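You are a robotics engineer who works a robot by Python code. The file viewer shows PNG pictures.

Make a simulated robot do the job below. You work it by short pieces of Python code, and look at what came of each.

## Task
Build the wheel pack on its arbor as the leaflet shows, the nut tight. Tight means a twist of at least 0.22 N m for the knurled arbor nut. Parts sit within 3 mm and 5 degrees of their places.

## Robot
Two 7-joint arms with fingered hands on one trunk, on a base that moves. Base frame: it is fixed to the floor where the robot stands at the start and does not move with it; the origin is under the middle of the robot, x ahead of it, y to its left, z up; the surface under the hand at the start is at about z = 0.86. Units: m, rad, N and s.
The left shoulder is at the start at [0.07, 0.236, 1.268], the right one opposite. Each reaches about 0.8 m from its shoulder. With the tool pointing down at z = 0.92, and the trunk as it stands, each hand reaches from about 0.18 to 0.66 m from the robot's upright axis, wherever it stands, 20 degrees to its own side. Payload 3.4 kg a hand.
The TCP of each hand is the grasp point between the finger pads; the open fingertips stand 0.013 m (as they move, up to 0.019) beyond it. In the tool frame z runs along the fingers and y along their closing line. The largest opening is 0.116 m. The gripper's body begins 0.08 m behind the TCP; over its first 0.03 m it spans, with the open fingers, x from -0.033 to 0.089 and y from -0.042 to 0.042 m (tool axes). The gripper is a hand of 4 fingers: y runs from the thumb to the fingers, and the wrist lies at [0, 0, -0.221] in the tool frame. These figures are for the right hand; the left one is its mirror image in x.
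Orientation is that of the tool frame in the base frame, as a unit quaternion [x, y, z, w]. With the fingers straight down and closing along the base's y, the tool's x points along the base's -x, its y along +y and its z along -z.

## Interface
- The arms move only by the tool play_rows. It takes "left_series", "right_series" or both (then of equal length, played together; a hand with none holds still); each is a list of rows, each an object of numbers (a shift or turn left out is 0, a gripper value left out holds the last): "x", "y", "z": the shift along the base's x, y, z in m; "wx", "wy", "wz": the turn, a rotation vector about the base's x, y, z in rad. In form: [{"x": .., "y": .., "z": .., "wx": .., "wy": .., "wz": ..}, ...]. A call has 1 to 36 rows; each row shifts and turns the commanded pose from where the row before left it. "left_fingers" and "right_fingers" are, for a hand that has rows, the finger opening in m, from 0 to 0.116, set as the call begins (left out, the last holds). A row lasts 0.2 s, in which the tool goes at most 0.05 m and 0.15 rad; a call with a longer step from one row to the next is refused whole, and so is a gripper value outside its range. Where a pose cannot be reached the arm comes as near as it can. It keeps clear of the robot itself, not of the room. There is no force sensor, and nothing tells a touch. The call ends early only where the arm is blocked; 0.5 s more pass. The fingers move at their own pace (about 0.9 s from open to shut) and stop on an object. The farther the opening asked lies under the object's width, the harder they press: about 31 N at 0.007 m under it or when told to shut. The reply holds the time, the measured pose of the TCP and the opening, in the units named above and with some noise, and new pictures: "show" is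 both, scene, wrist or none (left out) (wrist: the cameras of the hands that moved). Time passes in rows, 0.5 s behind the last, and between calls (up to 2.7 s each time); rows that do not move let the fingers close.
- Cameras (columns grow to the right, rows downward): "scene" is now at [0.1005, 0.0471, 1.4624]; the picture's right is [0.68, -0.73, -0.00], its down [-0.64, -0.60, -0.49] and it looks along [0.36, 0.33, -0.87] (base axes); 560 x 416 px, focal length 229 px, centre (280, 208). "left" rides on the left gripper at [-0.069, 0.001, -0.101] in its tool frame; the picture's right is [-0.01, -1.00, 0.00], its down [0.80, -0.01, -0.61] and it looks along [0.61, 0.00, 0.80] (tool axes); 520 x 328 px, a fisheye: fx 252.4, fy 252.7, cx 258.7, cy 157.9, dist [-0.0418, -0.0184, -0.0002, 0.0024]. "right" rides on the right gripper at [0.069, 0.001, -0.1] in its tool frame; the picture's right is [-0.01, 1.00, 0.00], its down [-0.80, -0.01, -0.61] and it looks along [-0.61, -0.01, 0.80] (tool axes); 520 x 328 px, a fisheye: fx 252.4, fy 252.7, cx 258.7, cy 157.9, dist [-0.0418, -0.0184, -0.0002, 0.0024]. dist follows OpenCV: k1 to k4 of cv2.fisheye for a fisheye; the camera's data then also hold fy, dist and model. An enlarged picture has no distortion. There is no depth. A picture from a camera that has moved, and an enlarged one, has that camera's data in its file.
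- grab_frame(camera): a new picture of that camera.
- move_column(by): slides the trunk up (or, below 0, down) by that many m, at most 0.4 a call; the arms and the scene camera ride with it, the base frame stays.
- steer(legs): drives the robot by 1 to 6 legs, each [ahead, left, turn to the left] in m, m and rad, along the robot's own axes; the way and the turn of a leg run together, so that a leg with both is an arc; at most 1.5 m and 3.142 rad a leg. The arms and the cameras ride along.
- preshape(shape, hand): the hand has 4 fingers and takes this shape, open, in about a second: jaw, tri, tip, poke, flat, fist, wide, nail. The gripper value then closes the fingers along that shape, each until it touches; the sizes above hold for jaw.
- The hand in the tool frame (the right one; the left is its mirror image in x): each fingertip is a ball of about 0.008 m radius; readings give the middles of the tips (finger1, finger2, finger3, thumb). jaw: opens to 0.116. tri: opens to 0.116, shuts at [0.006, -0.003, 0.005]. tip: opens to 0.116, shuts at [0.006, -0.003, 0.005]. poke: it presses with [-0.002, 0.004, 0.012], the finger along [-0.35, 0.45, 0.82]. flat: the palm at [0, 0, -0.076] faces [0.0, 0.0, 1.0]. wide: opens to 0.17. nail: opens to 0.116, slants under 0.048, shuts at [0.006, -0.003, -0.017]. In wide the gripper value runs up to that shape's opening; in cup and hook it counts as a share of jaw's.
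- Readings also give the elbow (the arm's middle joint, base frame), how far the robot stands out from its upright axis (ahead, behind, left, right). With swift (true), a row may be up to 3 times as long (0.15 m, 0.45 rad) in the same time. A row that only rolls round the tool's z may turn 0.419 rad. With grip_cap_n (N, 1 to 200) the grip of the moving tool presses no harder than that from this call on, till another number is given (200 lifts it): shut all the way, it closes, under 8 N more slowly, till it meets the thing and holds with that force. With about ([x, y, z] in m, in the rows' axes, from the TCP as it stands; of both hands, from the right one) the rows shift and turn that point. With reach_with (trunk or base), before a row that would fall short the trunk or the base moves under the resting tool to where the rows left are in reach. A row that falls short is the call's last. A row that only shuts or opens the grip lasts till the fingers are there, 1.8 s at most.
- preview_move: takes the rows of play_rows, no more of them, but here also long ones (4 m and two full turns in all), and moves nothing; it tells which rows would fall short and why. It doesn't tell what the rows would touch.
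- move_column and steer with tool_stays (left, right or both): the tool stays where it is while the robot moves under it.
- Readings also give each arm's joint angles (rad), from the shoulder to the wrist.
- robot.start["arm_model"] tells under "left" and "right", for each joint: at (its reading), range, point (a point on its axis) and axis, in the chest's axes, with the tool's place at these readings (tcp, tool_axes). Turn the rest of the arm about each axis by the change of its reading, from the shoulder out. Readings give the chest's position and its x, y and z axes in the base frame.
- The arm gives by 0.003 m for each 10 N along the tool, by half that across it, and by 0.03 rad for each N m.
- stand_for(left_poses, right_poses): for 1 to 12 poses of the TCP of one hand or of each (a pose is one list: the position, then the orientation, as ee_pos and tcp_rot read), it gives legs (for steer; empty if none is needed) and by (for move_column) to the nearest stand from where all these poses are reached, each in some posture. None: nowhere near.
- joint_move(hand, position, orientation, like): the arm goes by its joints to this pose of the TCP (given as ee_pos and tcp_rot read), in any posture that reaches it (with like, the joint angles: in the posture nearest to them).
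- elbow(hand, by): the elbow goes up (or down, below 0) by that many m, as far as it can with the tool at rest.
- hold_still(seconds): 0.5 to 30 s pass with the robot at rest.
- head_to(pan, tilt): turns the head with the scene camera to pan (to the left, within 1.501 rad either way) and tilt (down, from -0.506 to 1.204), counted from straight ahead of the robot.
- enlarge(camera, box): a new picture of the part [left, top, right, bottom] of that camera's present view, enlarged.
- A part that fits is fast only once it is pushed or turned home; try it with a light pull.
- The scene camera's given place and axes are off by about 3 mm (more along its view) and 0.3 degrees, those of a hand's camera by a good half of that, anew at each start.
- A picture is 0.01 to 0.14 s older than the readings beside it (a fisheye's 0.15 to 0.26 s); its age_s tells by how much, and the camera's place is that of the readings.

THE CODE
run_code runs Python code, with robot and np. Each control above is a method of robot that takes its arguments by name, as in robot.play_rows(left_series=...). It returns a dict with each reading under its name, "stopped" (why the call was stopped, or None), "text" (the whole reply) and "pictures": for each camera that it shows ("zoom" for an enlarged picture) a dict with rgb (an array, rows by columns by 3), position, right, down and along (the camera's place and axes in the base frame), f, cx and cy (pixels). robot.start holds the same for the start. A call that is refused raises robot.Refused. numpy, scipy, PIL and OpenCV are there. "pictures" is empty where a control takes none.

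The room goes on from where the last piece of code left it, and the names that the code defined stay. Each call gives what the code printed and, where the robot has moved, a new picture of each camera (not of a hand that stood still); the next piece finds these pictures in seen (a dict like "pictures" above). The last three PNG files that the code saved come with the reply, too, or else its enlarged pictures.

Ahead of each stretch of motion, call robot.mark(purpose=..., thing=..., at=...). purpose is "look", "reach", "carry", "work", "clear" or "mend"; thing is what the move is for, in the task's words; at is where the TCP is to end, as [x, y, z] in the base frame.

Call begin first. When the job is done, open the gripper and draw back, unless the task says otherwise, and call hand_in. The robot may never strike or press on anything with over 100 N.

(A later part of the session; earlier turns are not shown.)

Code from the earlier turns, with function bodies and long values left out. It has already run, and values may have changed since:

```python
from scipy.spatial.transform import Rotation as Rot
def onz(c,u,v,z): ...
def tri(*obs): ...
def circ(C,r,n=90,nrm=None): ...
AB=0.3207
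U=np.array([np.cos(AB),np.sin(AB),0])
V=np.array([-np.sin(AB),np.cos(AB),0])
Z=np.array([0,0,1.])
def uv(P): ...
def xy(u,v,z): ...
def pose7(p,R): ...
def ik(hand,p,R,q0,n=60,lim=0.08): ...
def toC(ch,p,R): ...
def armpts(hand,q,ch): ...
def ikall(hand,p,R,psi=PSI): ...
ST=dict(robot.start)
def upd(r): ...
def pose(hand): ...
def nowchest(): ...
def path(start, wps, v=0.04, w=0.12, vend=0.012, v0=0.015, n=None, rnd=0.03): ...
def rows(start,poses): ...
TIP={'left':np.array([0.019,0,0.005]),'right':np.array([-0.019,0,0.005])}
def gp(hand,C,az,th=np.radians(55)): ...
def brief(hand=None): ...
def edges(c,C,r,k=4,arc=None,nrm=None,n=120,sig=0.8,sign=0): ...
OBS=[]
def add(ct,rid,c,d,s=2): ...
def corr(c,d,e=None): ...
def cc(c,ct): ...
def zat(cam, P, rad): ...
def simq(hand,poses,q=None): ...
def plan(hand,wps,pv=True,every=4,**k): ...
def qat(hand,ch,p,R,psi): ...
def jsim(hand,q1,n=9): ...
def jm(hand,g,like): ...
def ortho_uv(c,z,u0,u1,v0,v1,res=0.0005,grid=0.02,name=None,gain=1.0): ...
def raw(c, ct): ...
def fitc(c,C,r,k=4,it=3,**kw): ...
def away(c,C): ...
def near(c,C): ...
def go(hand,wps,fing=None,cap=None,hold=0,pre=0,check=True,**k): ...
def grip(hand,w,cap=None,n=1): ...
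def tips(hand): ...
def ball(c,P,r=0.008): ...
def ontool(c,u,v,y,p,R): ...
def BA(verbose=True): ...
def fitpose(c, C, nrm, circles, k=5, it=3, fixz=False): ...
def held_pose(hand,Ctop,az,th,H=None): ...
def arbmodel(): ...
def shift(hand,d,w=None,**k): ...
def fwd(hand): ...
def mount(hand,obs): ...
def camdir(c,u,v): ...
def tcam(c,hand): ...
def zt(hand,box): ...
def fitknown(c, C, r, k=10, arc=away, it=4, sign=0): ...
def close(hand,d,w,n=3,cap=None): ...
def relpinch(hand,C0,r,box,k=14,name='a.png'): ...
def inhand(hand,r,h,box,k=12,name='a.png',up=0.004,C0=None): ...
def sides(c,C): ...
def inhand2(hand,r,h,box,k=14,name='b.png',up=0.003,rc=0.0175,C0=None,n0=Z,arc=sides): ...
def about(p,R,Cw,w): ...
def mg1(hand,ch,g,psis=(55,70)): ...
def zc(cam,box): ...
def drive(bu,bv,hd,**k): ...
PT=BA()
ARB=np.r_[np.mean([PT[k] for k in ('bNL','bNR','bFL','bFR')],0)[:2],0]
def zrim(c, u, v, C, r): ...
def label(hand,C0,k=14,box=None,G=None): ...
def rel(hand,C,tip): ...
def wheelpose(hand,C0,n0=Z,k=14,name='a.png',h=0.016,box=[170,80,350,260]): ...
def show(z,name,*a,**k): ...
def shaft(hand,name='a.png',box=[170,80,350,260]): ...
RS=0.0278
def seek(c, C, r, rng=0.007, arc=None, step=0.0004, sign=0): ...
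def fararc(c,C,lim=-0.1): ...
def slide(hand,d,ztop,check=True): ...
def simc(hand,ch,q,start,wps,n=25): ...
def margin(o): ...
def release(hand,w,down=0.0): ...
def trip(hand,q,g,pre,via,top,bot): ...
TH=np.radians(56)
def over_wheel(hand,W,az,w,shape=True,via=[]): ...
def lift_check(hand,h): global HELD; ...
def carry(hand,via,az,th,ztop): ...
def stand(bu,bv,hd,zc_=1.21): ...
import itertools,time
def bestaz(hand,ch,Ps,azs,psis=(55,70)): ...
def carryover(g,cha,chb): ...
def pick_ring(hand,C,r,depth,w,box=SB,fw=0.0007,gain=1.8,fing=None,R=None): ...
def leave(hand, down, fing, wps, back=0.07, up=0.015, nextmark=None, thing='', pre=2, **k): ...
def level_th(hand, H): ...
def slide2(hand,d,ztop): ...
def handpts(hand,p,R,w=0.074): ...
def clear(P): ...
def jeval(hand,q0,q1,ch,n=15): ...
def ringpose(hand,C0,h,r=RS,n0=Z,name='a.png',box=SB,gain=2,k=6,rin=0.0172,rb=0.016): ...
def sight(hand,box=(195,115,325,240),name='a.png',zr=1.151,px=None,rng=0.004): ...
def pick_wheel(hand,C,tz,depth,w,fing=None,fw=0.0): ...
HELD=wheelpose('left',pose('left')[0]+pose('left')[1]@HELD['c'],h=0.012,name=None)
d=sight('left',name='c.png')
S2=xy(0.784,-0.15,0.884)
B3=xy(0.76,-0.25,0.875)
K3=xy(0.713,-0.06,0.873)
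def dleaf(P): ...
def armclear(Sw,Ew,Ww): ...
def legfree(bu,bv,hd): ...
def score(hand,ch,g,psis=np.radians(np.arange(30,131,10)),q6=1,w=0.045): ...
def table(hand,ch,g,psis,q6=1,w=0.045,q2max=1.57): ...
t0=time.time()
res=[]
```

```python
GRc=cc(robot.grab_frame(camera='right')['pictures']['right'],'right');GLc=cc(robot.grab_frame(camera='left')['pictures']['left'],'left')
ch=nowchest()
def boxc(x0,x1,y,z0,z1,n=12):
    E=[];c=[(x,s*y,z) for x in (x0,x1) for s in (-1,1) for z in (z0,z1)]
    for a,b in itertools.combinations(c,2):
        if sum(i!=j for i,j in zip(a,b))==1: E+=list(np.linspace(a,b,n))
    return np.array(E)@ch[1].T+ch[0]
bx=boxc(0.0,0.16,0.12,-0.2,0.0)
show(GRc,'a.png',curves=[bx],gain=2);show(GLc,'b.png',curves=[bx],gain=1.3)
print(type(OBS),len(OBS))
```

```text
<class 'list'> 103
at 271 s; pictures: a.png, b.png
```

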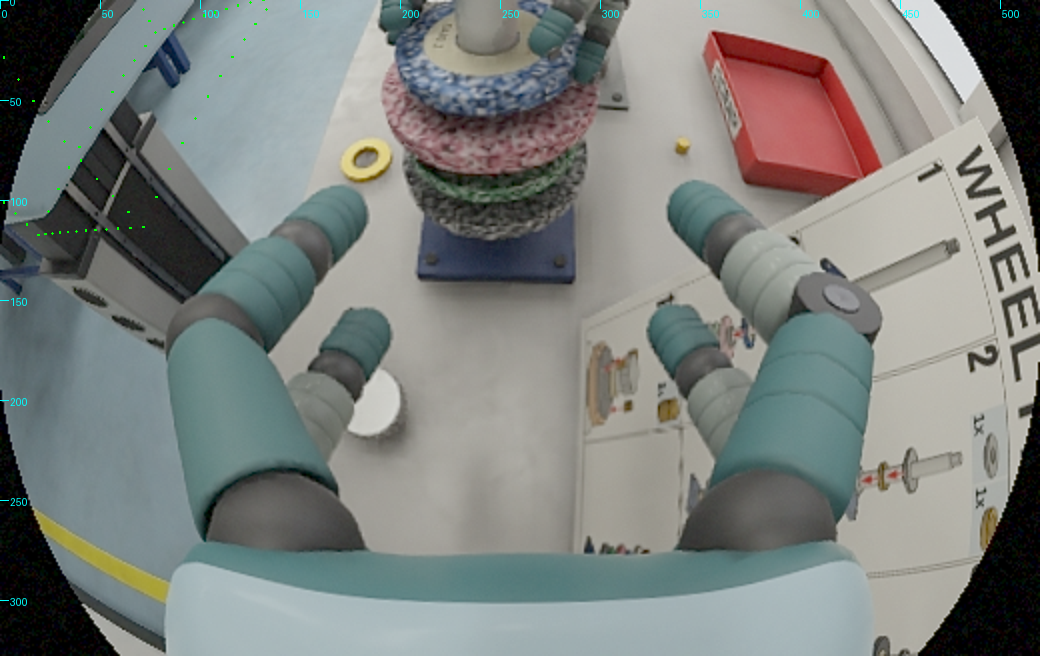

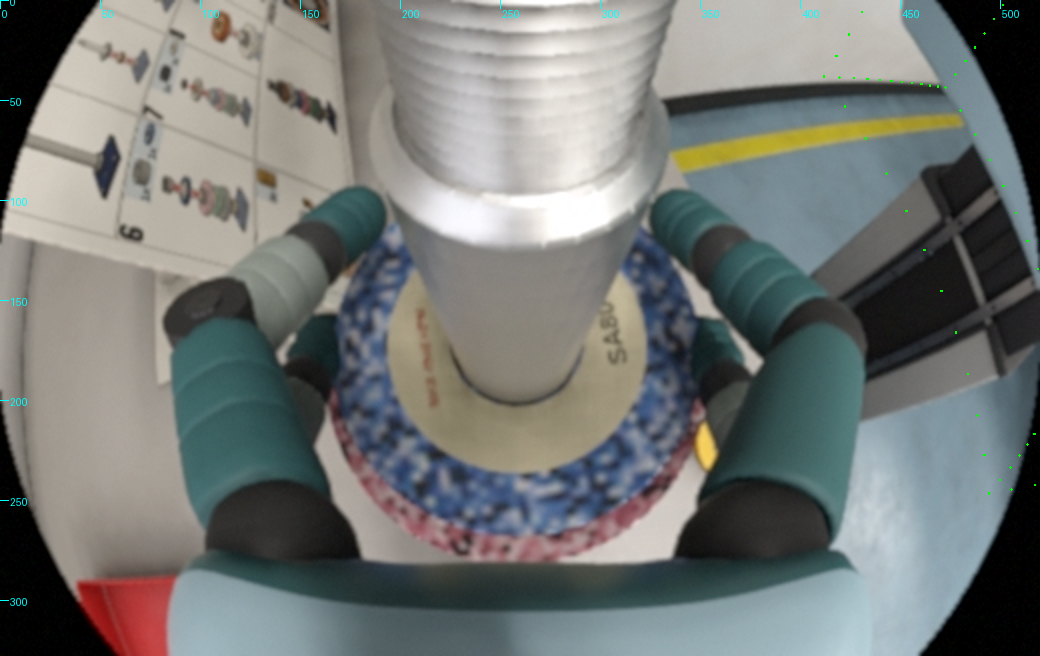

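```python
print('wall foot',uv(onz(GLc,340,57,0)),uv(onz(GLc,400,47,0)),uv(onz(GLc,465,47,0)))
for a,b in (((461,88),(41,136)),((501,186),(73,60))):
    P,e=tri((GLc,*a),(GRc,*b));print('column',(ch[1].T@(P-ch[0])).round(3),np.round(e,3))
def bestaz2(hand,ch,Ps,azs,psis=(55,70,85),th=TH,q6=-1):
    out=[]
    for az in azs:
        m=9
        for P in Ps:
            t=table(hand,ch,gp(hand,P,az,th),psis,q6=q6)
            m=min(m,-1 if t is None or len(t[0])<len(psis) else min(t[1].min(),t[2].min()*8))
        out.append((round(float(m),2),round(float(az),2)))
    return max(out)
for K in ((0.15,0.02,0.2,1.14),(0.15,0.02,0.3,1.14),(0.15,0.02,0.45,1.14),(0.11,0.0,0.3,1.14),(0.11,0.0,0.45,1.14),(0.11,0.0,0.45,1.2)):
    ch=stand(K[0],K[1],AB+K[2],K[3])
    print(K,'leg %.3f'%legfree(K[0],K[1],AB+K[2]),'S2',bestaz2('right',ch,[S2-0.004*Z],np.arange(0.8,1.6,0.1),(65,80),np.radians(58),1),'B3',bestaz2('right',ch,[B3-0.004*Z],np.arange(0.4,1.6,0.1),(65,80),np.radians(58),1),
      'plR',bestaz2('right',ch,[ARB+1.055*Z,ARB+1.18*Z],np.arange(1.2,3,0.1),(55,75),np.radians(58),1),
      'wh',bestaz2('left',ch,[PT['white']-0.007*Z],np.arange(-2,1.5,0.1),(55,75)),'or',bestaz2('left',ch,[PT['orange']-0.007*Z],np.arange(-2,1.5,0.1),(55,75)),
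      'plL',bestaz2('left',ch,[ARB+1.065*Z,ARB+1.17*Z],np.arange(-2.6,0,0.1),(55,75)))
```

```text
wall foot [-0.4271 -0.5809  0.    ] [-1.0143 -0.6015  0.    ] [-2.1375 -0.5746  0.    ]
column [-0.064 -0.102 -0.315] [0.003 0.003]
column [-0.082  0.106 -0.32 ] [0.004 0.004]
(0.15, 0.02, 0.2, 1.14) leg 0.018 S2 (0.23, 1.1) B3 (0.42, 0.8) plR (-0.13, 2.4) wh (0.15, -0.9) or (0.59, -0.4) plL (0.14, -1.5)
(0.15, 0.02, 0.3, 1.14) leg 0.022 S2 (0.23, 1.1) B3 (0.4, 0.8) plR (-0.21, 2.7) wh (0.27, -0.8) or (0.61, -0.3) plL (0.21, -1.5)
(0.15, 0.02, 0.45, 1.14) leg 0.021 S2 (0.21, 1.2) B3 (0.26, 0.9) plR (-0.39, 2.9) wh (0.32, -0.8) or (0.67, -0.3) plL (0.28, -1.4)
(0.11, 0.0, 0.3, 1.14) leg 0.014 S2 (0.21, 1.1) B3 (0.44, 0.8) plR (0.05, 2.5) wh (0.34, -0.7) or (0.68, -0.2) plL (0.29, -1.4)
(0.11, 0.0, 0.45, 1.14) leg 0.021 S2 (0.21, 1.1) B3 (0.41, 0.8) plR (-0.04, 2.9) wh (0.37, -0.7) or (0.69, -0.1) plL (0.38, -1.3)
(0.11, 0.0, 0.45, 1.2) leg 0.021 S2 (0.14, 1.1) B3 (0.42, 0.7) plR (0.09, 2.9) wh (0.63, -0.5) or (0.88, 0.1) plL (0.43, -1.4)
at 271 s; pictures: none, as the robot has not moved
```

```python
for K in ((0.11,0.0,0.3,1.16),(0.11,0.0,0.3,1.3),(0.11,0.0,0.1,1.16)):
    ch=stand(K[0],K[1],AB+K[2],K[3]);print(K)
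    for az in (1.0,1.3,1.6,1.9,2.2):
        for z in (1.18,1.058):
            t=table('right',ch,gp('right',ARB+z*Z,az,np.radians(58)),[50,75,100],q6=1,q2max=2.6)
            if t is None: print(az,z,None);continue
            print(az,z,[(int(round(t[3][i])),t[0][i].round(1).tolist(),round(float(t[1][i]),2),round(float(t[2][i]),3)) for i in range(len(t[0])) if t[1][i]>-0.1])
```

```text
(0.11, 0.0, 0.3, 1.16)
1.0 1.18 [(50, [1.2, -0.2, -0.9, 2.1, -2.6, 2.0, -0.7], 0.03, 0.057), (75, [1.6, -0.0, -1.0, 2.1, -2.3, 1.8, -0.4], 0.25, 0.066), (100, [1.9, 0.2, -1.2, 2.1, -2.1, 1.5, -0.2], 0.39, 0.125)]
1.0 1.058 [(50, [1.0, -0.0, -1.2, 2.3, -2.9, 1.8, -0.7], -0.0, 0.02), (75, [1.4, 0.1, -1.3, 2.3, -2.6, 1.6, -0.3], 0.24, 0.029), (100, [1.8, 0.2, -1.6, 2.3, -2.4, 1.4, -0.0], 0.24, 0.084)]
1.3 1.18 [(50, [1.2, -0.1, -0.8, 2.2, -2.3, 1.7, -0.9], 0.29, 0.034), (75, [1.6, 0.2, -1.0, 2.2, -2.1, 1.4, -0.7], 0.36, 0.052), (100, [1.9, 0.4, -1.3, 2.2, -1.9, 1.1, -0.5], 0.36, 0.121)]
1.3 1.058 [(50, [1.0, 0.2, -1.1, 2.3, -2.6, 1.5, -0.9], 0.21, 0.007), (75, [1.4, 0.3, -1.3, 2.3, -2.4, 1.2, -0.6], 0.21, 0.02), (100, [1.8, 0.4, -1.6, 2.3, -2.3, 1.0, -0.3], 0.21, 0.079)]
1.6 1.18 [(50, [1.2, 0.1, -0.8, 2.1, -2.0, 1.5, -1.2], 0.43, 0.023), (75, [1.6, 0.3, -1.0, 2.1, -1.8, 1.1, -1.1], 0.43, 0.049), (100, [2.0, 0.5, -1.4, 2.1, -1.5, 0.8, -1.0], 0.43, 0.122)]
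1.6 1.058 [(50, [1.0, 0.3, -1.0, 2.2, -2.2, 1.3, -1.2], 0.28, 0.002), (75, [1.3, 0.4, -1.3, 2.2, -2.1, 0.9, -1.0], 0.28, 0.02), (100, [1.8, 0.5, -1.6, 2.2, -2.0, 0.6, -0.8], 0.28, 0.079)]
1.9 1.18 [(50, [1.3, 0.1, -0.8, 1.9, -1.7, 1.4, -1.5], 0.55, 0.022), (75, [1.6, 0.4, -1.1, 1.9, -1.4, 1.0, -1.6], 0.58, 0.051), (100, [2.0, 0.5, -1.5, 1.9, -1.0, 0.7, -1.7], 0.58, 0.123)]
1.9 1.058 [(50, [1.0, 0.3, -0.9, 2.1, -1.8, 1.2, -1.7], 0.44, 0.002), (75, [1.4, 0.5, -1.3, 2.1, -1.6, 0.8, -1.6], 0.44, 0.022), (100, [1.8, 0.5, -1.7, 2.1, -1.3, 0.5, -1.7], 0.44, 0.078)]
2.2 1.18 [(50, [1.3, 0.1, -0.8, 1.7, -1.4, 1.4, -1.9], 0.52, 0.028), (75, [1.6, 0.3, -1.1, 1.7, -1.0, 1.1, -2.1], 0.72, 0.055), (100, [2.0, 0.4, -1.5, 1.7, -0.6, 0.9, -2.3], 0.68, 0.121)]
2.2 1.058 [(50, [1.0, 0.2, -0.9, 1.8, -1.5, 1.3, -2.1], 0.64, 0.004), (75, [1.4, 0.4, -1.3, 1.8, -1.2, 0.9, -2.2], 0.67, 0.023), (100, [1.8, 0.4, -1.7, 1.8, -0.7, 0.7, -2.5], 0.55, 0.075)]
(0.11, 0.0, 0.3, 1.3)
1.0 1.18 [(50, [0.9, 0.0, -1.2, 2.3, -2.9, 1.7, -0.6], -0.04, 0.089), (75, [1.3, 0.1, -1.4, 2.3, -2.7, 1.6, -0.3], 0.21, 0.104), (100, [1.8, 0.2, -1.6, 2.3, -2.5, 1.4, 0.0], 0.23, 0.167)]
1.0 1.058 [(100, [1.6, 0.1, -2.0, 2.2, -2.8, 1.3, 0.2], 0.02, 0.109)]
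1.3 1.18 [(50, [0.9, 0.2, -1.1, 2.3, -2.6, 1.4, -0.9], 0.2, 0.078), (75, [1.3, 0.3, -1.4, 2.3, -2.5, 1.2, -0.6], 0.2, 0.097), (100, [1.8, 0.4, -1.6, 2.3, -2.4, 1.0, -0.2], 0.2, 0.167)]
1.3 1.058 [(50, [0.7, 0.4, -1.4, 2.2, -2.9, 1.1, -0.9], -0.04, 0.081), (75, [1.2, 0.4, -1.7, 2.2, -2.9, 1.0, -0.4], -0.02, 0.078), (100, [1.6, 0.3, -2.0, 2.2, -2.9, 0.9, -0.0], -0.04, 0.109)]
1.6 1.18 [(50, [0.9, 0.3, -1.0, 2.2, -2.2, 1.2, -1.3], 0.28, 0.075), (75, [1.3, 0.5, -1.3, 2.2, -2.1, 0.9, -1.0], 0.28, 0.098), (100, [1.8, 0.5, -1.7, 2.2, -2.1, 0.6, -0.7], 0.28, 0.167)]
1.6 1.058 [(50, [0.7, 0.4, -1.2, 2.2, -2.5, 0.9, -1.4], 0.35, 0.083), (75, [1.2, 0.5, -1.6, 2.2, -2.5, 0.7, -1.0], 0.35, 0.079), (100, [1.6, 0.4, -2.0, 2.2, -2.7, 0.5, -0.4], 0.11, 0.109)]
1.9 1.18 [(50, [0.9, 0.3, -1.0, 2.1, -1.8, 1.2, -1.7], 0.44, 0.074), (75, [1.3, 0.5, -1.3, 2.1, -1.6, 0.8, -1.6], 0.44, 0.101), (100, [1.8, 0.5, -1.7, 2.1, -1.3, 0.4, -1.7], 0.44, 0.167)]
1.9 1.058 [(50, [0.7, 0.4, -1.1, 2.0, -2.0, 0.9, -1.9], 0.5, 0.081), (75, [1.2, 0.5, -1.5, 2.0, -1.8, 0.6, -1.8], 0.5, 0.08), (100, [1.6, 0.4, -1.9, 2.0, -1.7, 0.2, -1.6], 0.5, 0.109)]
2.2 1.18 [(50, [1.0, 0.3, -0.9, 1.9, -1.5, 1.2, -2.1], 0.65, 0.076), (75, [1.4, 0.4, -1.3, 1.9, -1.2, 0.9, -2.2], 0.66, 0.104), (100, [1.8, 0.4, -1.7, 1.9, -0.7, 0.7, -2.5], 0.52, 0.167)]
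2.2 1.058 [(50, [0.8, 0.3, -1.1, 1.8, -1.6, 1.1, -2.4], 0.64, 0.077), (75, [1.2, 0.4, -1.5, 1.8, -1.2, 0.8, -2.4], 0.58, 0.079), (100, [1.6, 0.4, -1.9, 1.8, -0.7, 0.5, -2.7], 0.27, 0.083)]
(0.11, 0.0, 0.1, 1.16)
1.0 1.18 [(50, [1.2, -0.4, -0.9, 2.0, -2.6, 1.8, -0.8], 0.04, 0.087), (75, [1.6, -0.2, -1.1, 2.0, -2.3, 1.6, -0.5], 0.25, 0.101), (100, [1.9, 0.0, -1.2, 2.0, -2.1, 1.3, -0.3], 0.41, 0.156)]
1.0 1.058 [(50, [1.0, -0.1, -1.2, 2.1, -2.8, 1.6, -0.7], 0.05, 0.054), (75, [1.4, -0.0, -1.4, 2.1, -2.6, 1.5, -0.4], 0.29, 0.065), (100, [1.8, 0.0, -1.5, 2.1, -2.4, 1.2, -0.1], 0.37, 0.109)]
1.3 1.18 [(50, [1.3, -0.2, -0.9, 2.0, -2.3, 1.6, -1.0], 0.2, 0.069), (75, [1.6, 0.0, -1.1, 2.0, -2.1, 1.3, -0.8], 0.42, 0.09), (100, [1.9, 0.2, -1.3, 2.0, -1.9, 1.0, -0.7], 0.51, 0.153)]
1.3 1.058 [(50, [1.0, -0.0, -1.1, 2.1, -2.5, 1.4, -1.0], 0.36, 0.043), (75, [1.4, 0.1, -1.3, 2.1, -2.4, 1.1, -0.7], 0.36, 0.058), (100, [1.8, 0.2, -1.6, 2.1, -2.3, 0.9, -0.4], 0.36, 0.109)]
1.6 1.18 [(50, [1.3, -0.1, -0.8, 1.9, -2.0, 1.4, -1.3], 0.31, 0.062), (75, [1.6, 0.1, -1.1, 1.9, -1.7, 1.1, -1.2], 0.52, 0.089), (100, [1.9, 0.2, -1.4, 1.9, -1.4, 0.7, -1.2], 0.6, 0.153)]
1.6 1.058 [(50, [1.0, 0.1, -1.1, 2.1, -2.1, 1.2, -1.4], 0.46, 0.04), (75, [1.4, 0.2, -1.3, 2.1, -2.0, 0.9, -1.2], 0.46, 0.059), (100, [1.8, 0.3, -1.6, 2.1, -1.9, 0.5, -1.0], 0.46, 0.109)]
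1.9 1.18 [(50, [1.3, -0.1, -0.8, 1.7, -1.6, 1.3, -1.7], 0.33, 0.064), (75, [1.6, 0.1, -1.1, 1.7, -1.3, 1.0, -1.7], 0.53, 0.092), (100, [1.9, 0.2, -1.4, 1.7, -0.9, 0.7, -1.9], 0.63, 0.152)]
1.9 1.058 [(50, [1.1, 0.1, -1.0, 1.9, -1.7, 1.2, -1.8], 0.47, 0.041), (75, [1.4, 0.2, -1.3, 1.9, -1.5, 0.8, -1.8], 0.61, 0.06), (100, [1.8, 0.2, -1.6, 1.9, -1.1, 0.5, -2.0], 0.64, 0.109)]
2.2 1.18 [(50, [1.4, -0.1, -0.8, 1.5, -1.3, 1.4, -2.1], 0.28, 0.074), (75, [1.6, 0.0, -1.2, 1.5, -1.0, 1.2, -2.2], 0.45, 0.098), (100, [1.9, 0.1, -1.5, 1.5, -0.5, 1.0, -2.5], 0.52, 0.15)]
2.2 1.058 [(50, [1.1, -0.0, -1.0, 1.6, -1.4, 1.3, -2.2], 0.4, 0.046), (75, [1.4, 0.1, -1.3, 1.6, -1.1, 1.0, -2.3], 0.52, 0.064), (100, [1.8, 0.2, -1.7, 1.6, -0.6, 0.8, -2.6], 0.41, 0.083)]
at 271 s; pictures: none, as the robot has not moved
```

```python
T58=np.radians(58)
def fullsim(hand,ch,q,start,wps,n=24,w=0.045,show_=True):
    out=[];cs=[]
    for p,R in path(start,wps,n=n,rnd=0.05):
        q,ok=ik(hand,*toC(ch,p,R),q,lim=0.03);P,t=armpts(hand,q,ch)
        c=min(armclear(P[1],P[3][None],P[5])[0],dleaf(handpts(hand,p,R,w=w)).min());out.append(np.r_[q,ok]);cs.append((c,uv(P[3])[1]))
    out=np.array(out);cs=np.array(cs)
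    if show_: print('  marg/ok/q2max',margin(out)[:3],'min|q6| %.2f'%abs(out[:,5]).min(),'clear %.3f at %d'%(cs[:,0].min(),cs[:,0].argmin()),'elbow v %.2f'%cs[:,1].min(),q.round(2))
    return q
KS=(0.12,0.025,AB+0.2);ch0=nowchest();chK=stand(*KS,1.21);chK2=stand(*KS,1.14)
ql=np.array(ST['left_joint angles']);qr=np.array(ST['right_joint angles'])
p,R=pose('left');f,rt=fwd('left')
for az in (-1.1,-1.3):
    gW=gp('left',PT['white']+0.11*Z,az,TH);print('left',az)
    q1=fullsim('left',ch0,ql,(p,R),[(p-0.08*f+0.015*Z,R),gW])
    o=[]
    for t in np.linspace(0,1,15):
        c=stand(0.0325+t*(KS[0]-0.0325),0.271+t*(KS[1]-0.271),0.268+t*(KS[2]-0.268));q1,ok=ik('left',*toC(c,*gW),q1,lim=0.03);o.append(np.r_[q1,ok])
    print('  drive',margin(np.array(o)),q1.round(2))
for P,az in ((xy(0.60,-0.18,1.18),1.3),(xy(0.58,-0.10,1.18),1.6)):
    gK=gp('right',P,az,T58);g0=carryover(gK,chK,ch0);print('right',uv(g0[0]+g0[1]@TIP['right']))
    q1=fullsim('right',ch0,qr,pose('right'),[g0])
    g1=gp('right',xy(0.76,-0.19,1.17),1.2,T58);g2=gp('right',xy(0.784,-0.16,1.04),1.15,T58)
    q2=fullsim('right',chK,q1,gK,[g1,g2])
    g3=(g2[0]-0.07*Z,g2[1]);g4=gp('right',S2-0.005*Z,1.15,T58)
    q3=fullsim('right',chK2,q2,g3,[g4])
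```

```text
left -1.1
  marg/ok/q2max (0.03, True, 2.37) min|q6| 0.76 clear 0.104 at 0 elbow v 0.66 [ 0.98  2.37 -1.5   2.4   2.83 -0.84 -0.24]
  drive (0.03, True, 2.36, -0.84) [ 0.97  1.91 -1.38  1.45  2.77 -1.55 -0.41]
left -1.3
  marg/ok/q2max (0.03, True, 2.25) min|q6| 0.88 clear 0.104 at 0 elbow v 0.66 [ 0.9   2.25 -1.39  2.29  2.83 -0.99 -0.3 ]
  drive (0.03, True, 2.24, -0.98) [ 0.86  1.79 -1.23  1.32  2.68 -1.72 -0.49]
right [ 0.4489 -0.0484  1.1788]
  marg/ok/q2max (0.36, True, 1.35) min|q6| 1.31 clear 0.100 at 0 elbow v -0.24 [ 0.01  1.31  0.51  1.95 -0.97  1.36 -2.24]
  marg/ok/q2max (0.03, False, 2.11) min|q6| 0.79 clear 0.043 at 5 elbow v -0.46 [-1.12  2.07  0.81  1.32 -0.22  0.79 -2.97]
  marg/ok/q2max (0.03, False, 2.09) min|q6| 0.57 clear -0.000 at 23 elbow v -0.39 [-1.12  2.09  0.68  1.47 -0.22  0.57 -2.97]
right [0.4495 0.0341 1.1789]
  marg/ok/q2max (0.36, True, 1.2) min|q6| 1.41 clear 0.100 at 0 elbow v -0.23 [ 0.72  1.19 -0.22  1.93 -0.94  1.43 -2.28]
  marg/ok/q2max (0.48, True, 1.19) min|q6| 1.21 clear 0.027 at 23 elbow v -0.42 [ 0.8   0.92 -0.45  1.3  -1.34  1.21 -2.52]
  marg/ok/q2max (0.31, True, 0.92) min|q6| 1.10 clear 0.015 at 23 elbow v -0.37 [ 0.66  0.85 -0.47  1.22 -1.33  1.1  -2.69]
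at 271 s; pictures: none, as the robot has not moved
```

```python
gW=gp('left',xy(0.42,0.385,1.085),-1.65,TH)
q1=fullsim('left',ch0,ql,(p,R),[(p-0.08*f+0.015*Z,R),gW]);o=[]
for t in np.linspace(0,1,15):
    c=stand(0.0325+t*(KS[0]-0.0325),0.271+t*(KS[1]-0.271),0.268+t*(KS[2]-0.268));q1,ok=ik('left',*toC(c,*gW),q1,lim=0.03);o.append(np.r_[q1,ok])
mm=margin(np.array(o));print('  drive',mm,q1.round(2))
if mm[0]>0.25 and mm[1] and mm[2]<1.35:
    leave('left',0.002,0.118,[gW],thing='blue wheel',back=0.08)
    G=zat('right',ARB+1.025*Z,0.07);show(G,'a.png',curves=[circ(ARB+1.038*Z,0.05),circ(ARB+1.026*Z,0.05)])
```

```text
marg/ok/q2max (0.36, True, 1.31) min|q6| 1.14 clear 0.101 at 0 elbow v 0.66 [ 0.79  1.31 -0.66  2.15  2.24 -1.14  0.64]
  drive (0.33, True, 1.52, -1.15) [ 0.71  1.47 -0.6   1.74  2.5  -1.68  0.07]
at 271 s; pictures: none, as the robot has not moved
```

```python
cand=[]
for u_,v_,z_,az in itertools.product((0.43,0.47),(0.36,0.39),(1.04,1.07),(-1.45,-1.6,-1.8)):
    gW=gp('left',xy(u_,v_,z_),az,TH);q1=fullsim('left',ch0,ql,(p,R),[(p-0.08*f+0.012*Z,R),gW],show_=False,n=10);o=[]
    for t in np.linspace(0,1,12):
        c=stand(0.0325+t*(KS[0]-0.0325),0.271+t*(KS[1]-0.271),0.268+t*(KS[2]-0.268));q1,ok=ik('left',*toC(c,*gW),q1,lim=0.03);o.append(np.r_[q1,ok])
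    mm=margin(np.array(o));cand.append((min(mm[0],1.55-mm[2]),mm,(u_,v_,z_,az),q1.round(2)))
cand.sort(key=lambda x:-x[0])
for c in cand[:4]: print(c)
u_,v_,z_,az=cand[0][2];gW=gp('left',xy(u_,v_,z_),az,TH)
if cand[0][0]>0.25:
    leave('left',0.002,0.118,[gW],thing='blue wheel',back=0.08,up=0.012)
    G=zat('right',ARB+1.025*Z,0.07);show(G,'a.png',curves=[circ(ARB+1.038*Z,0.05),circ(ARB+1.026*Z,0.05)])
```

```text
(0.27, (0.42, True, 1.28, -1.12), (0.47, 0.36, 1.04, -1.6), array([ 0.75,  1.26, -0.67,  1.67,  2.33, -1.59,  0.13]))
(0.27, (0.38, True, 1.28, -1.16), (0.47, 0.36, 1.07, -1.6), array([ 0.8 ,  1.26, -0.65,  1.67,  2.35, -1.63,  0.2 ]))
(0.24, (0.28, True, 1.31, -1.24), (0.43, 0.36, 1.04, -1.8), array([ 0.74,  1.29, -0.68,  1.7 ,  2.36, -1.73,  0.02]))
(0.24, (0.34, True, 1.31, -1.15), (0.47, 0.39, 1.04, -1.6), array([ 0.76,  1.26, -0.67,  1.57,  2.33, -1.67,  0.07]))
left tcp [0.334  0.4814 1.0586] pinch uv [0.4689 0.358  1.04  ] tilt 56.2 w 0.1163 q [0.817, 1.105, -0.791, 2.007, 2.049, -1.093, 0.663] elb [0.24 0.73 1.13]
t 276.9 base [-0.0545, 0.2673, 0.268] chest [-0.0523, 0.2665, 1.2099] stopped None
at 277 s; pictures: scene, left, a.png
```

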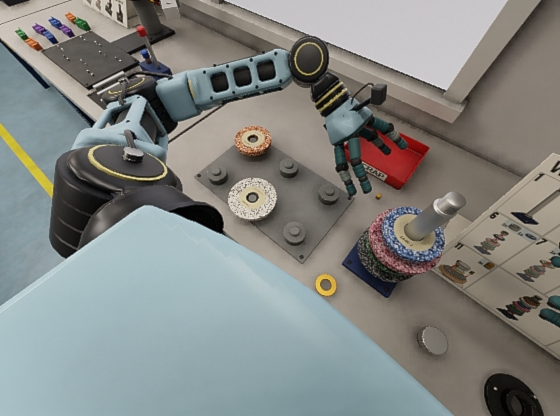

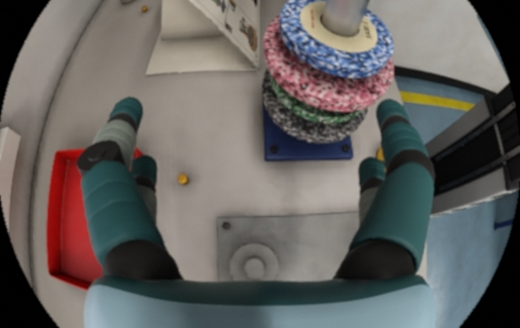

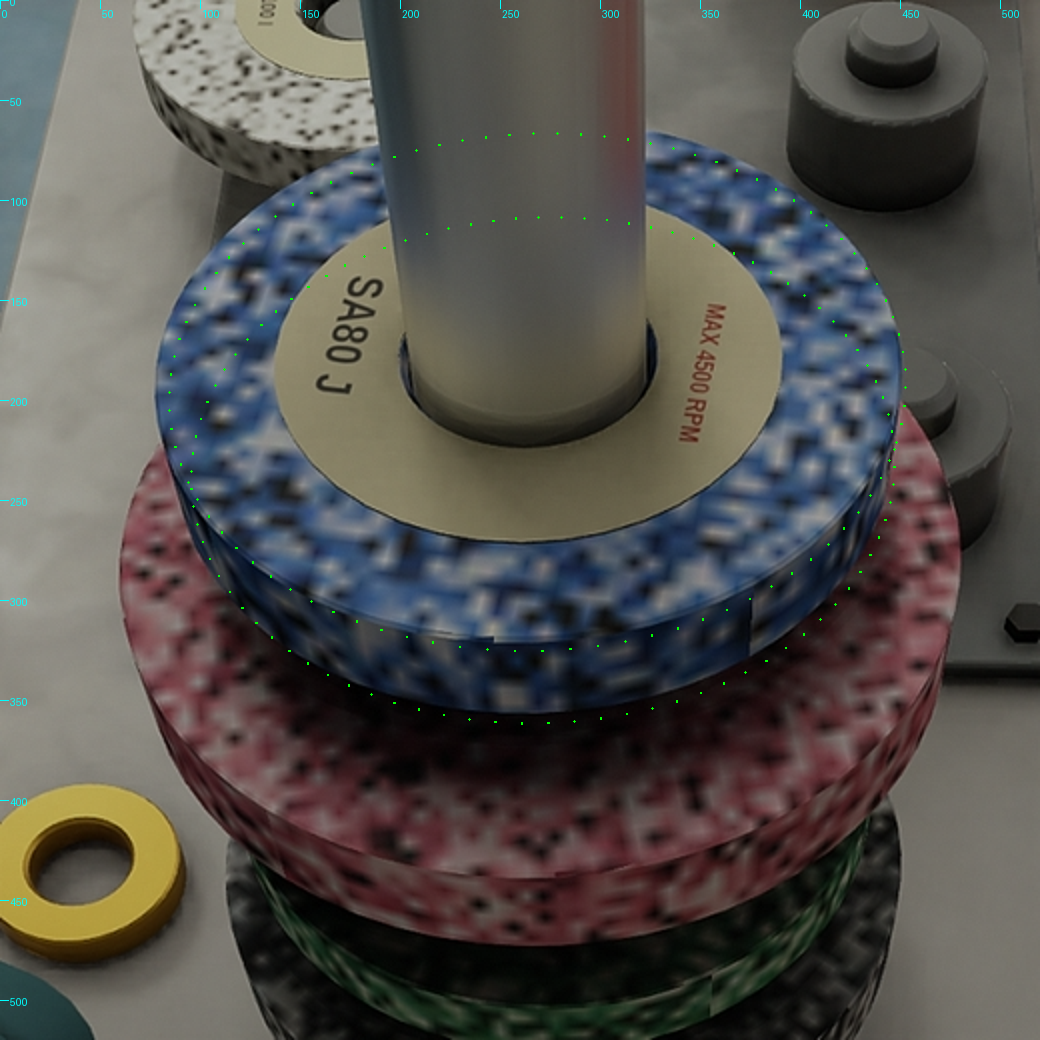

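```python
ch0=nowchest();chK=stand(*KS,ch0[0][2])
gK=gp('right',xy(0.58,-0.10,1.185),1.6,T58);g0=carryover(gK,chK,ch0)
robot.mark(purpose='reach',thing='silver spacer',at=gp('right',S2-0.005*Z,1.15,T58)[0].tolist())
r=go('right',[g0],v=0.035);brief('right')
if r and not r['stopped']:
    r=drive(*KS,tool_stays='left');brief();print(r['text'][:200])
```

```text
right tcp [0.4164 0.1785 1.1993] pinch uv [0.4501 0.0326 1.1805] tilt 58.3 w 0.0716 q [0.71, 1.201, -0.201, 1.923, -0.929, 1.436, -2.288] elb [ 0.17 -0.22  1.15]
t 279.3 base [-0.0545, 0.2673, 0.268] chest [-0.0523, 0.2665, 1.2099] stopped None
base uv [0.1179 0.0316 0.    ] 0.522 None
left tcp [0.3337 0.4859 1.0577] pinch uv [0.47   0.3624 1.0391] tilt 56.2 w 0.1163 q [0.717, 1.281, -0.653, 1.702, 2.344, -1.569, 0.134] elb [0.17 0.54 1.16]
right tcp [0.5806 0.0962 1.2016] pinch uv [ 0.5814 -0.0975  1.1828] tilt 58.3 w 0.0716 q [0.714, 1.199, -0.201, 1.925, -0.929, 1.436, -2.285] elb [ 0.37 -0.42  1.15]
t 284.9 base [0.1019, 0.0671, 0.522] chest [0.1066, 0.0671, 1.2088] stopped None
t: 284.9
left_ee_pos: [0.3337, 0.4859, 1.0577]
left_tcp_rot: [0.526, 0.708, -0.282, 0.377]
left_grip_width: 0.1163
left_shape: wide
left_fingertips: [[-0.0192, 0.0671, 0.0037], [0.0186, 0.0676, 0.0045
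at 285 s; pictures: scene, right, left
```

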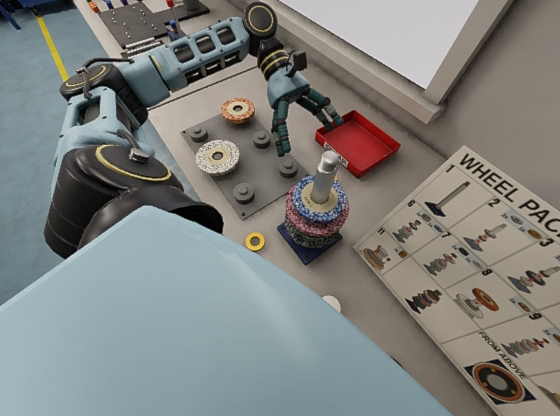

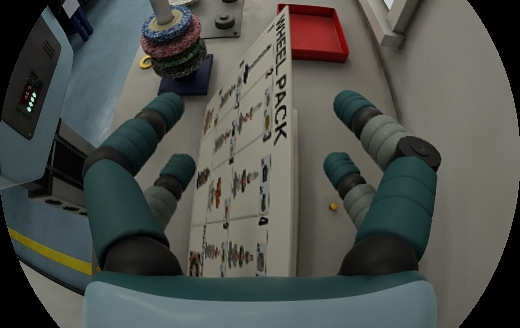

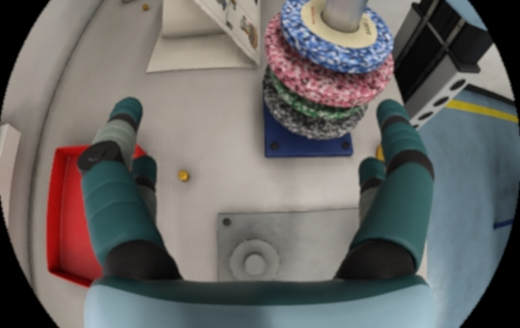

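```python
LF=np.vstack([np.linspace(xy(*a),xy(*b),25) for a,b in (((0.46,0.143,0.867),(0.616,0.143,1.123)),((0.616,0.143,1.123),(0.616,-0.275,1.123)),((0.616,-0.275,1.123),(0.46,-0.275,0.867)),((0.46,-0.275,0.867),(0.46,0.143,0.867)))])
show(cc(seen['right'],'right'),'a.png',curves=[LF,circ(K3,0.006,12),circ(S2,RS,30)],gain=1.6)
G=zat('right',K3,0.03);show(G,'b.png',gain=1.6,pts=[K3]);GK3=G
ch=nowchest();qr=np.array(ST['right_joint angles'])
g1=gp('right',xy(0.76,-0.15,1.17),1.25,T58);g2=gp('right',xy(0.784,-0.16,1.04),1.2,T58)
q2=fullsim('right',ch,qr,pose('right'),[g1,g2])
ch2=(ch[0]-0.07*Z,ch[1]);g3=(g2[0]-0.07*Z,g2[1])
for az in (1.1,1.2,1.3):
    g4=gp('right',S2-0.005*Z,az,T58);q3=fullsim('right',ch2,q2,g3,[g4])
    t=table('right',ch2,g4,[50,60,70,80,90]);print(az,t[1].round(2),t[2].round(3),(t[4][:,2]).round(2))
print(robot.preview_move(right_series=rows(pose('right'),path(pose('right'),[g1,g2],v=0.035)))['text'])
```

```text
marg/ok/q2max (0.42, True, 1.18) min|q6| 1.27 clear 0.025 at 23 elbow v -0.42 [ 0.84  0.91 -0.46  1.24 -1.31  1.27 -2.58]
  marg/ok/q2max (0.37, True, 0.91) min|q6| 1.04 clear 0.015 at 23 elbow v -0.37 [ 0.63  0.88 -0.46  1.28 -1.34  1.04 -2.63]
1.1 [0.38 0.36 0.32 0.26 0.17] [0.008 0.015 0.021 0.022 0.022] [0.99 1.01 1.03 1.06 1.08]
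  marg/ok/q2max (0.25, True, 0.91) min|q6| 1.16 clear 0.014 at 23 elbow v -0.36 [ 0.7   0.83 -0.47  1.16 -1.31  1.16 -2.75]
1.2 [0.26 0.23 0.19 0.13 0.05] [0.011 0.016 0.021 0.024 0.025] [1.   1.02 1.04 1.06 1.08]
  marg/ok/q2max (0.13, True, 0.9) min|q6| 1.27 clear 0.010 at 23 elbow v -0.36 [ 0.79  0.78 -0.49  1.01 -1.3   1.29 -2.87]
1.3 [ 0.13  0.1   0.06  0.01 -0.06] [0.006 0.014 0.02  0.022 0.022] [1.01 1.03 1.04 1.06 1.08]
every row is in reach
right fingertips at the last pose, as now bent (base frame): [[0.839, 0.114, 1.072], [0.838, 0.093, 1.04], [0.75, 0.098, 1.039], [0.751, 0.118, 1.072]]
at 285 s; pictures: scene, a.png, b.png
```

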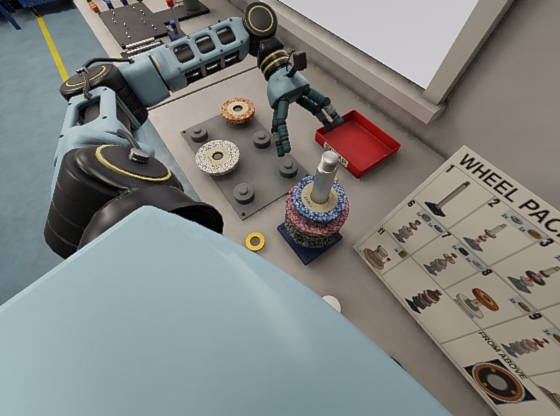

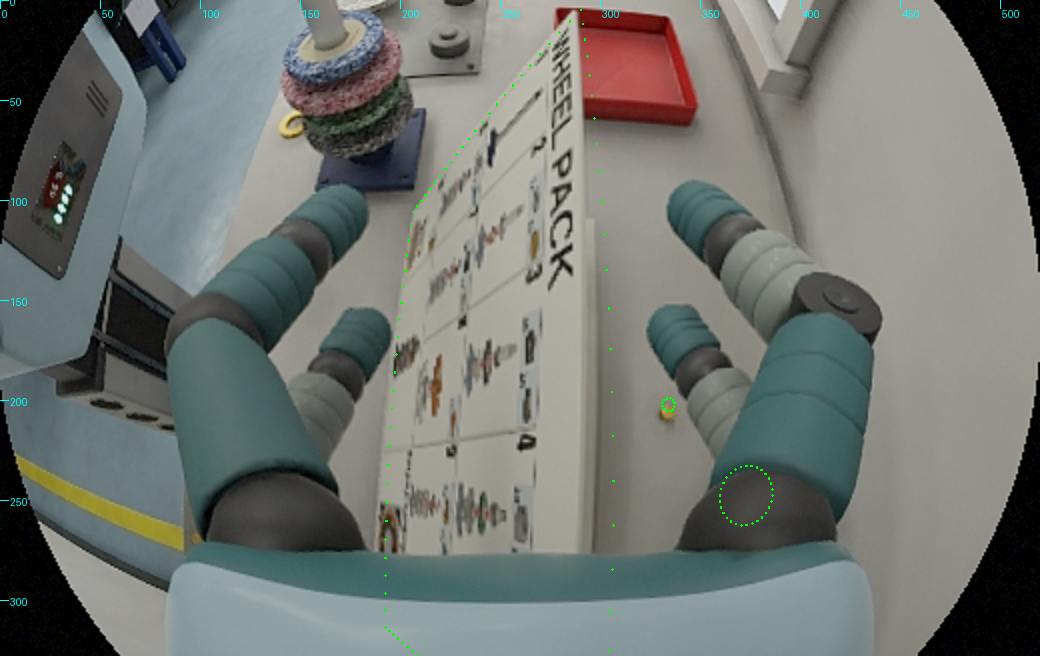

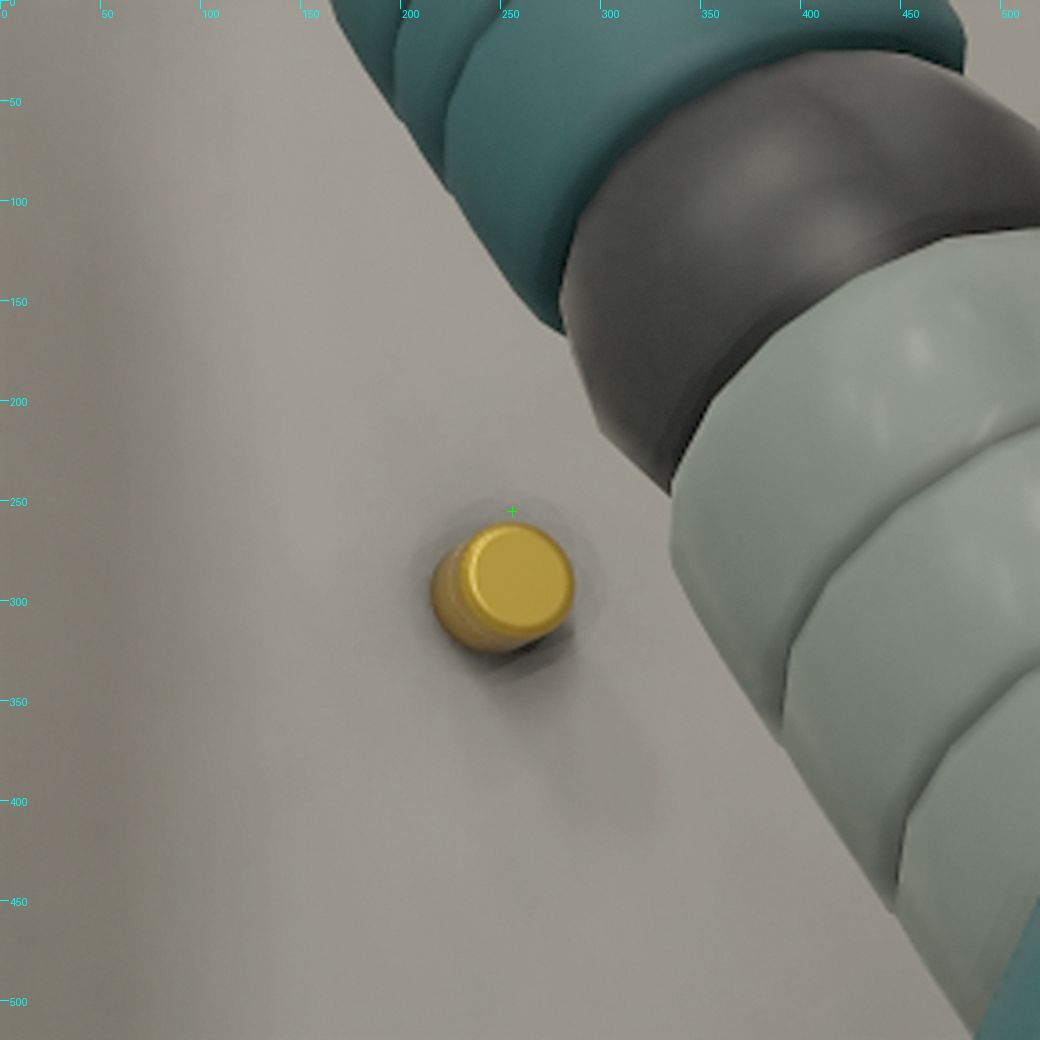

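```python
g1=gp('right',xy(0.775,-0.16,1.14),1.2,T58)
wps=[gp('right',xy(0.70,-0.13,1.18),1.35,T58),g1]
fullsim('right',ch,qr,pose('right'),wps)
r=go('right',wps,v=0.035,rnd=0.05);brief('right')
G=cc(robot.grab_frame(camera='right')['pictures']['right'],'right');GO1=G
show(G,'a.png',curves=[LF,circ(K3,0.006,12),circ(S2,RS,30),circ(B3,RS,30)],gain=1.8)
```

```text
marg/ok/q2max (0.54, True, 1.18) min|q6| 1.41 clear 0.047 at 8 elbow v -0.42 [ 1.05  0.93 -0.46  1.27 -1.33  1.41 -2.4 ]
right tcp [0.7862 0.0976 1.157 ] pinch uv [ 0.7748 -0.1607  1.1383] tilt 57.8 w 0.0716 q [1.035, 0.935, -0.452, 1.274, -1.326, 1.417, -2.409] elb [ 0.43 -0.36  1.14]
t 288.3 base [0.1018, 0.0673, 0.522] chest [0.1064, 0.0685, 1.2098] stopped None
at 288 s; pictures: scene, right, a.png
```

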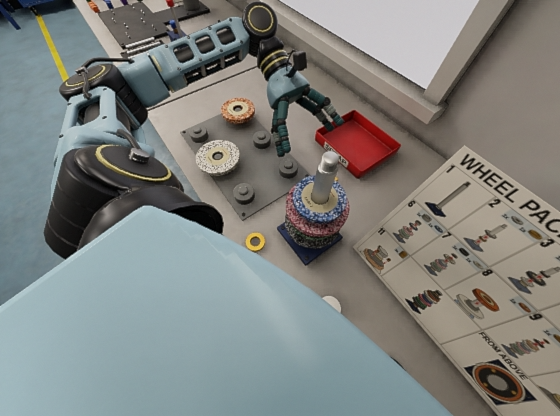

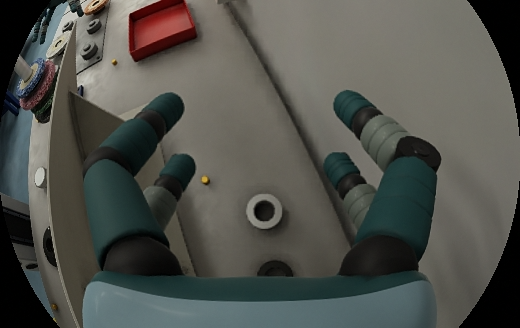

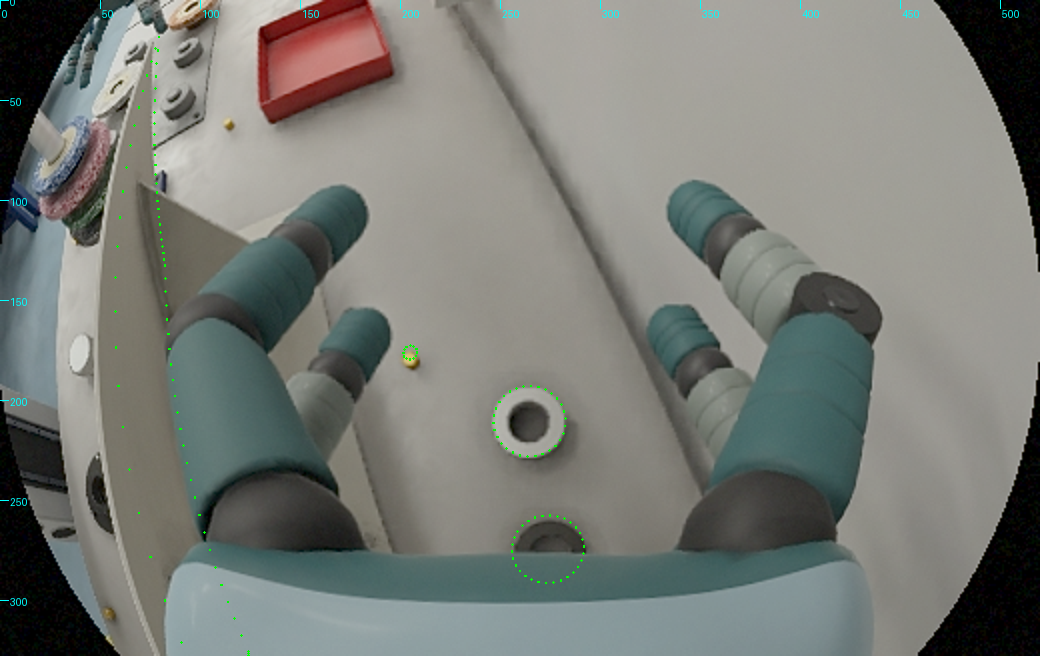

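```python
G=zt('right',[225,175,305,250]);C=seek(G,S2,RS,rng=0.01,step=0.001,arc=away(G,S2));C,m,n=fitknown(G,C,RS,k=8);print('silver2',uv(C),m,n);S2=C.copy();S2[2]=0.8838
G3=zat('right',K3,0.02);show(G3,'b.png',gain=1.6)
g2=gp('right',S2+0.17*Z,1.15,T58)
r=go('right',[g2],v=0.03,vend=0.015);brief('right')
if r and not r['stopped']:
    r=upd(robot.move_column(by=-0.07));brief()
    ch=nowchest();qr=np.array(ST['right_joint angles'])
    fullsim('right',ch,qr,pose('right'),[gp('right',S2-0.005*Z,1.15,T58)])
    G=zt('right',[190,120,330,260]);C,m,n=fitknown(G,S2,RS,k=18);print('silver2',uv(C),m,n);show(G,'a.png',curves=[circ(C,RS)],gain=1.4)
```

```text
silver2 [ 0.7853 -0.1501  0.8803] 9.656882786456163e-05 72
right tcp [0.791 0.111 1.074] pinch uv [ 0.7834 -0.1493  1.0552] tilt 58.2 w 0.0716 q [0.819, 0.935, -0.447, 1.335, -1.34, 1.215, -2.473] elb [ 0.42 -0.37  1.11]
t 289.8 base [0.1018, 0.0672, 0.522] chest [0.1063, 0.0685, 1.2098] stopped None
left tcp [0.334  0.4851 0.9885] pinch uv [0.47   0.3615 0.9699] tilt 56.3 w 0.1163 q [0.71, 1.281, -0.644, 1.703, 2.342, -1.571, 0.136] elb [0.17 0.54 1.08]
right tcp [0.7909 0.1103 1.0071] pinch uv [ 0.783  -0.1499  0.9883] tilt 58.2 w 0.0716 q [0.824, 0.937, -0.454, 1.332, -1.339, 1.213, -2.475] elb [ 0.42 -0.37  1.04]
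t 291.3 base [0.1018, 0.0673, 0.522] chest [0.1061, 0.0671, 1.1417] stopped None
  marg/ok/q2max (0.3, True, 0.93) min|q6| 1.10 clear 0.013 at 0 elbow v -0.37 [ 0.67  0.85 -0.47  1.2  -1.32  1.1  -2.7 ]
silver2 [ 0.7836 -0.1507  0.8829] 7.812150380830801e-05 72
at 291 s; pictures: scene, right, left, b.png, a.png
```

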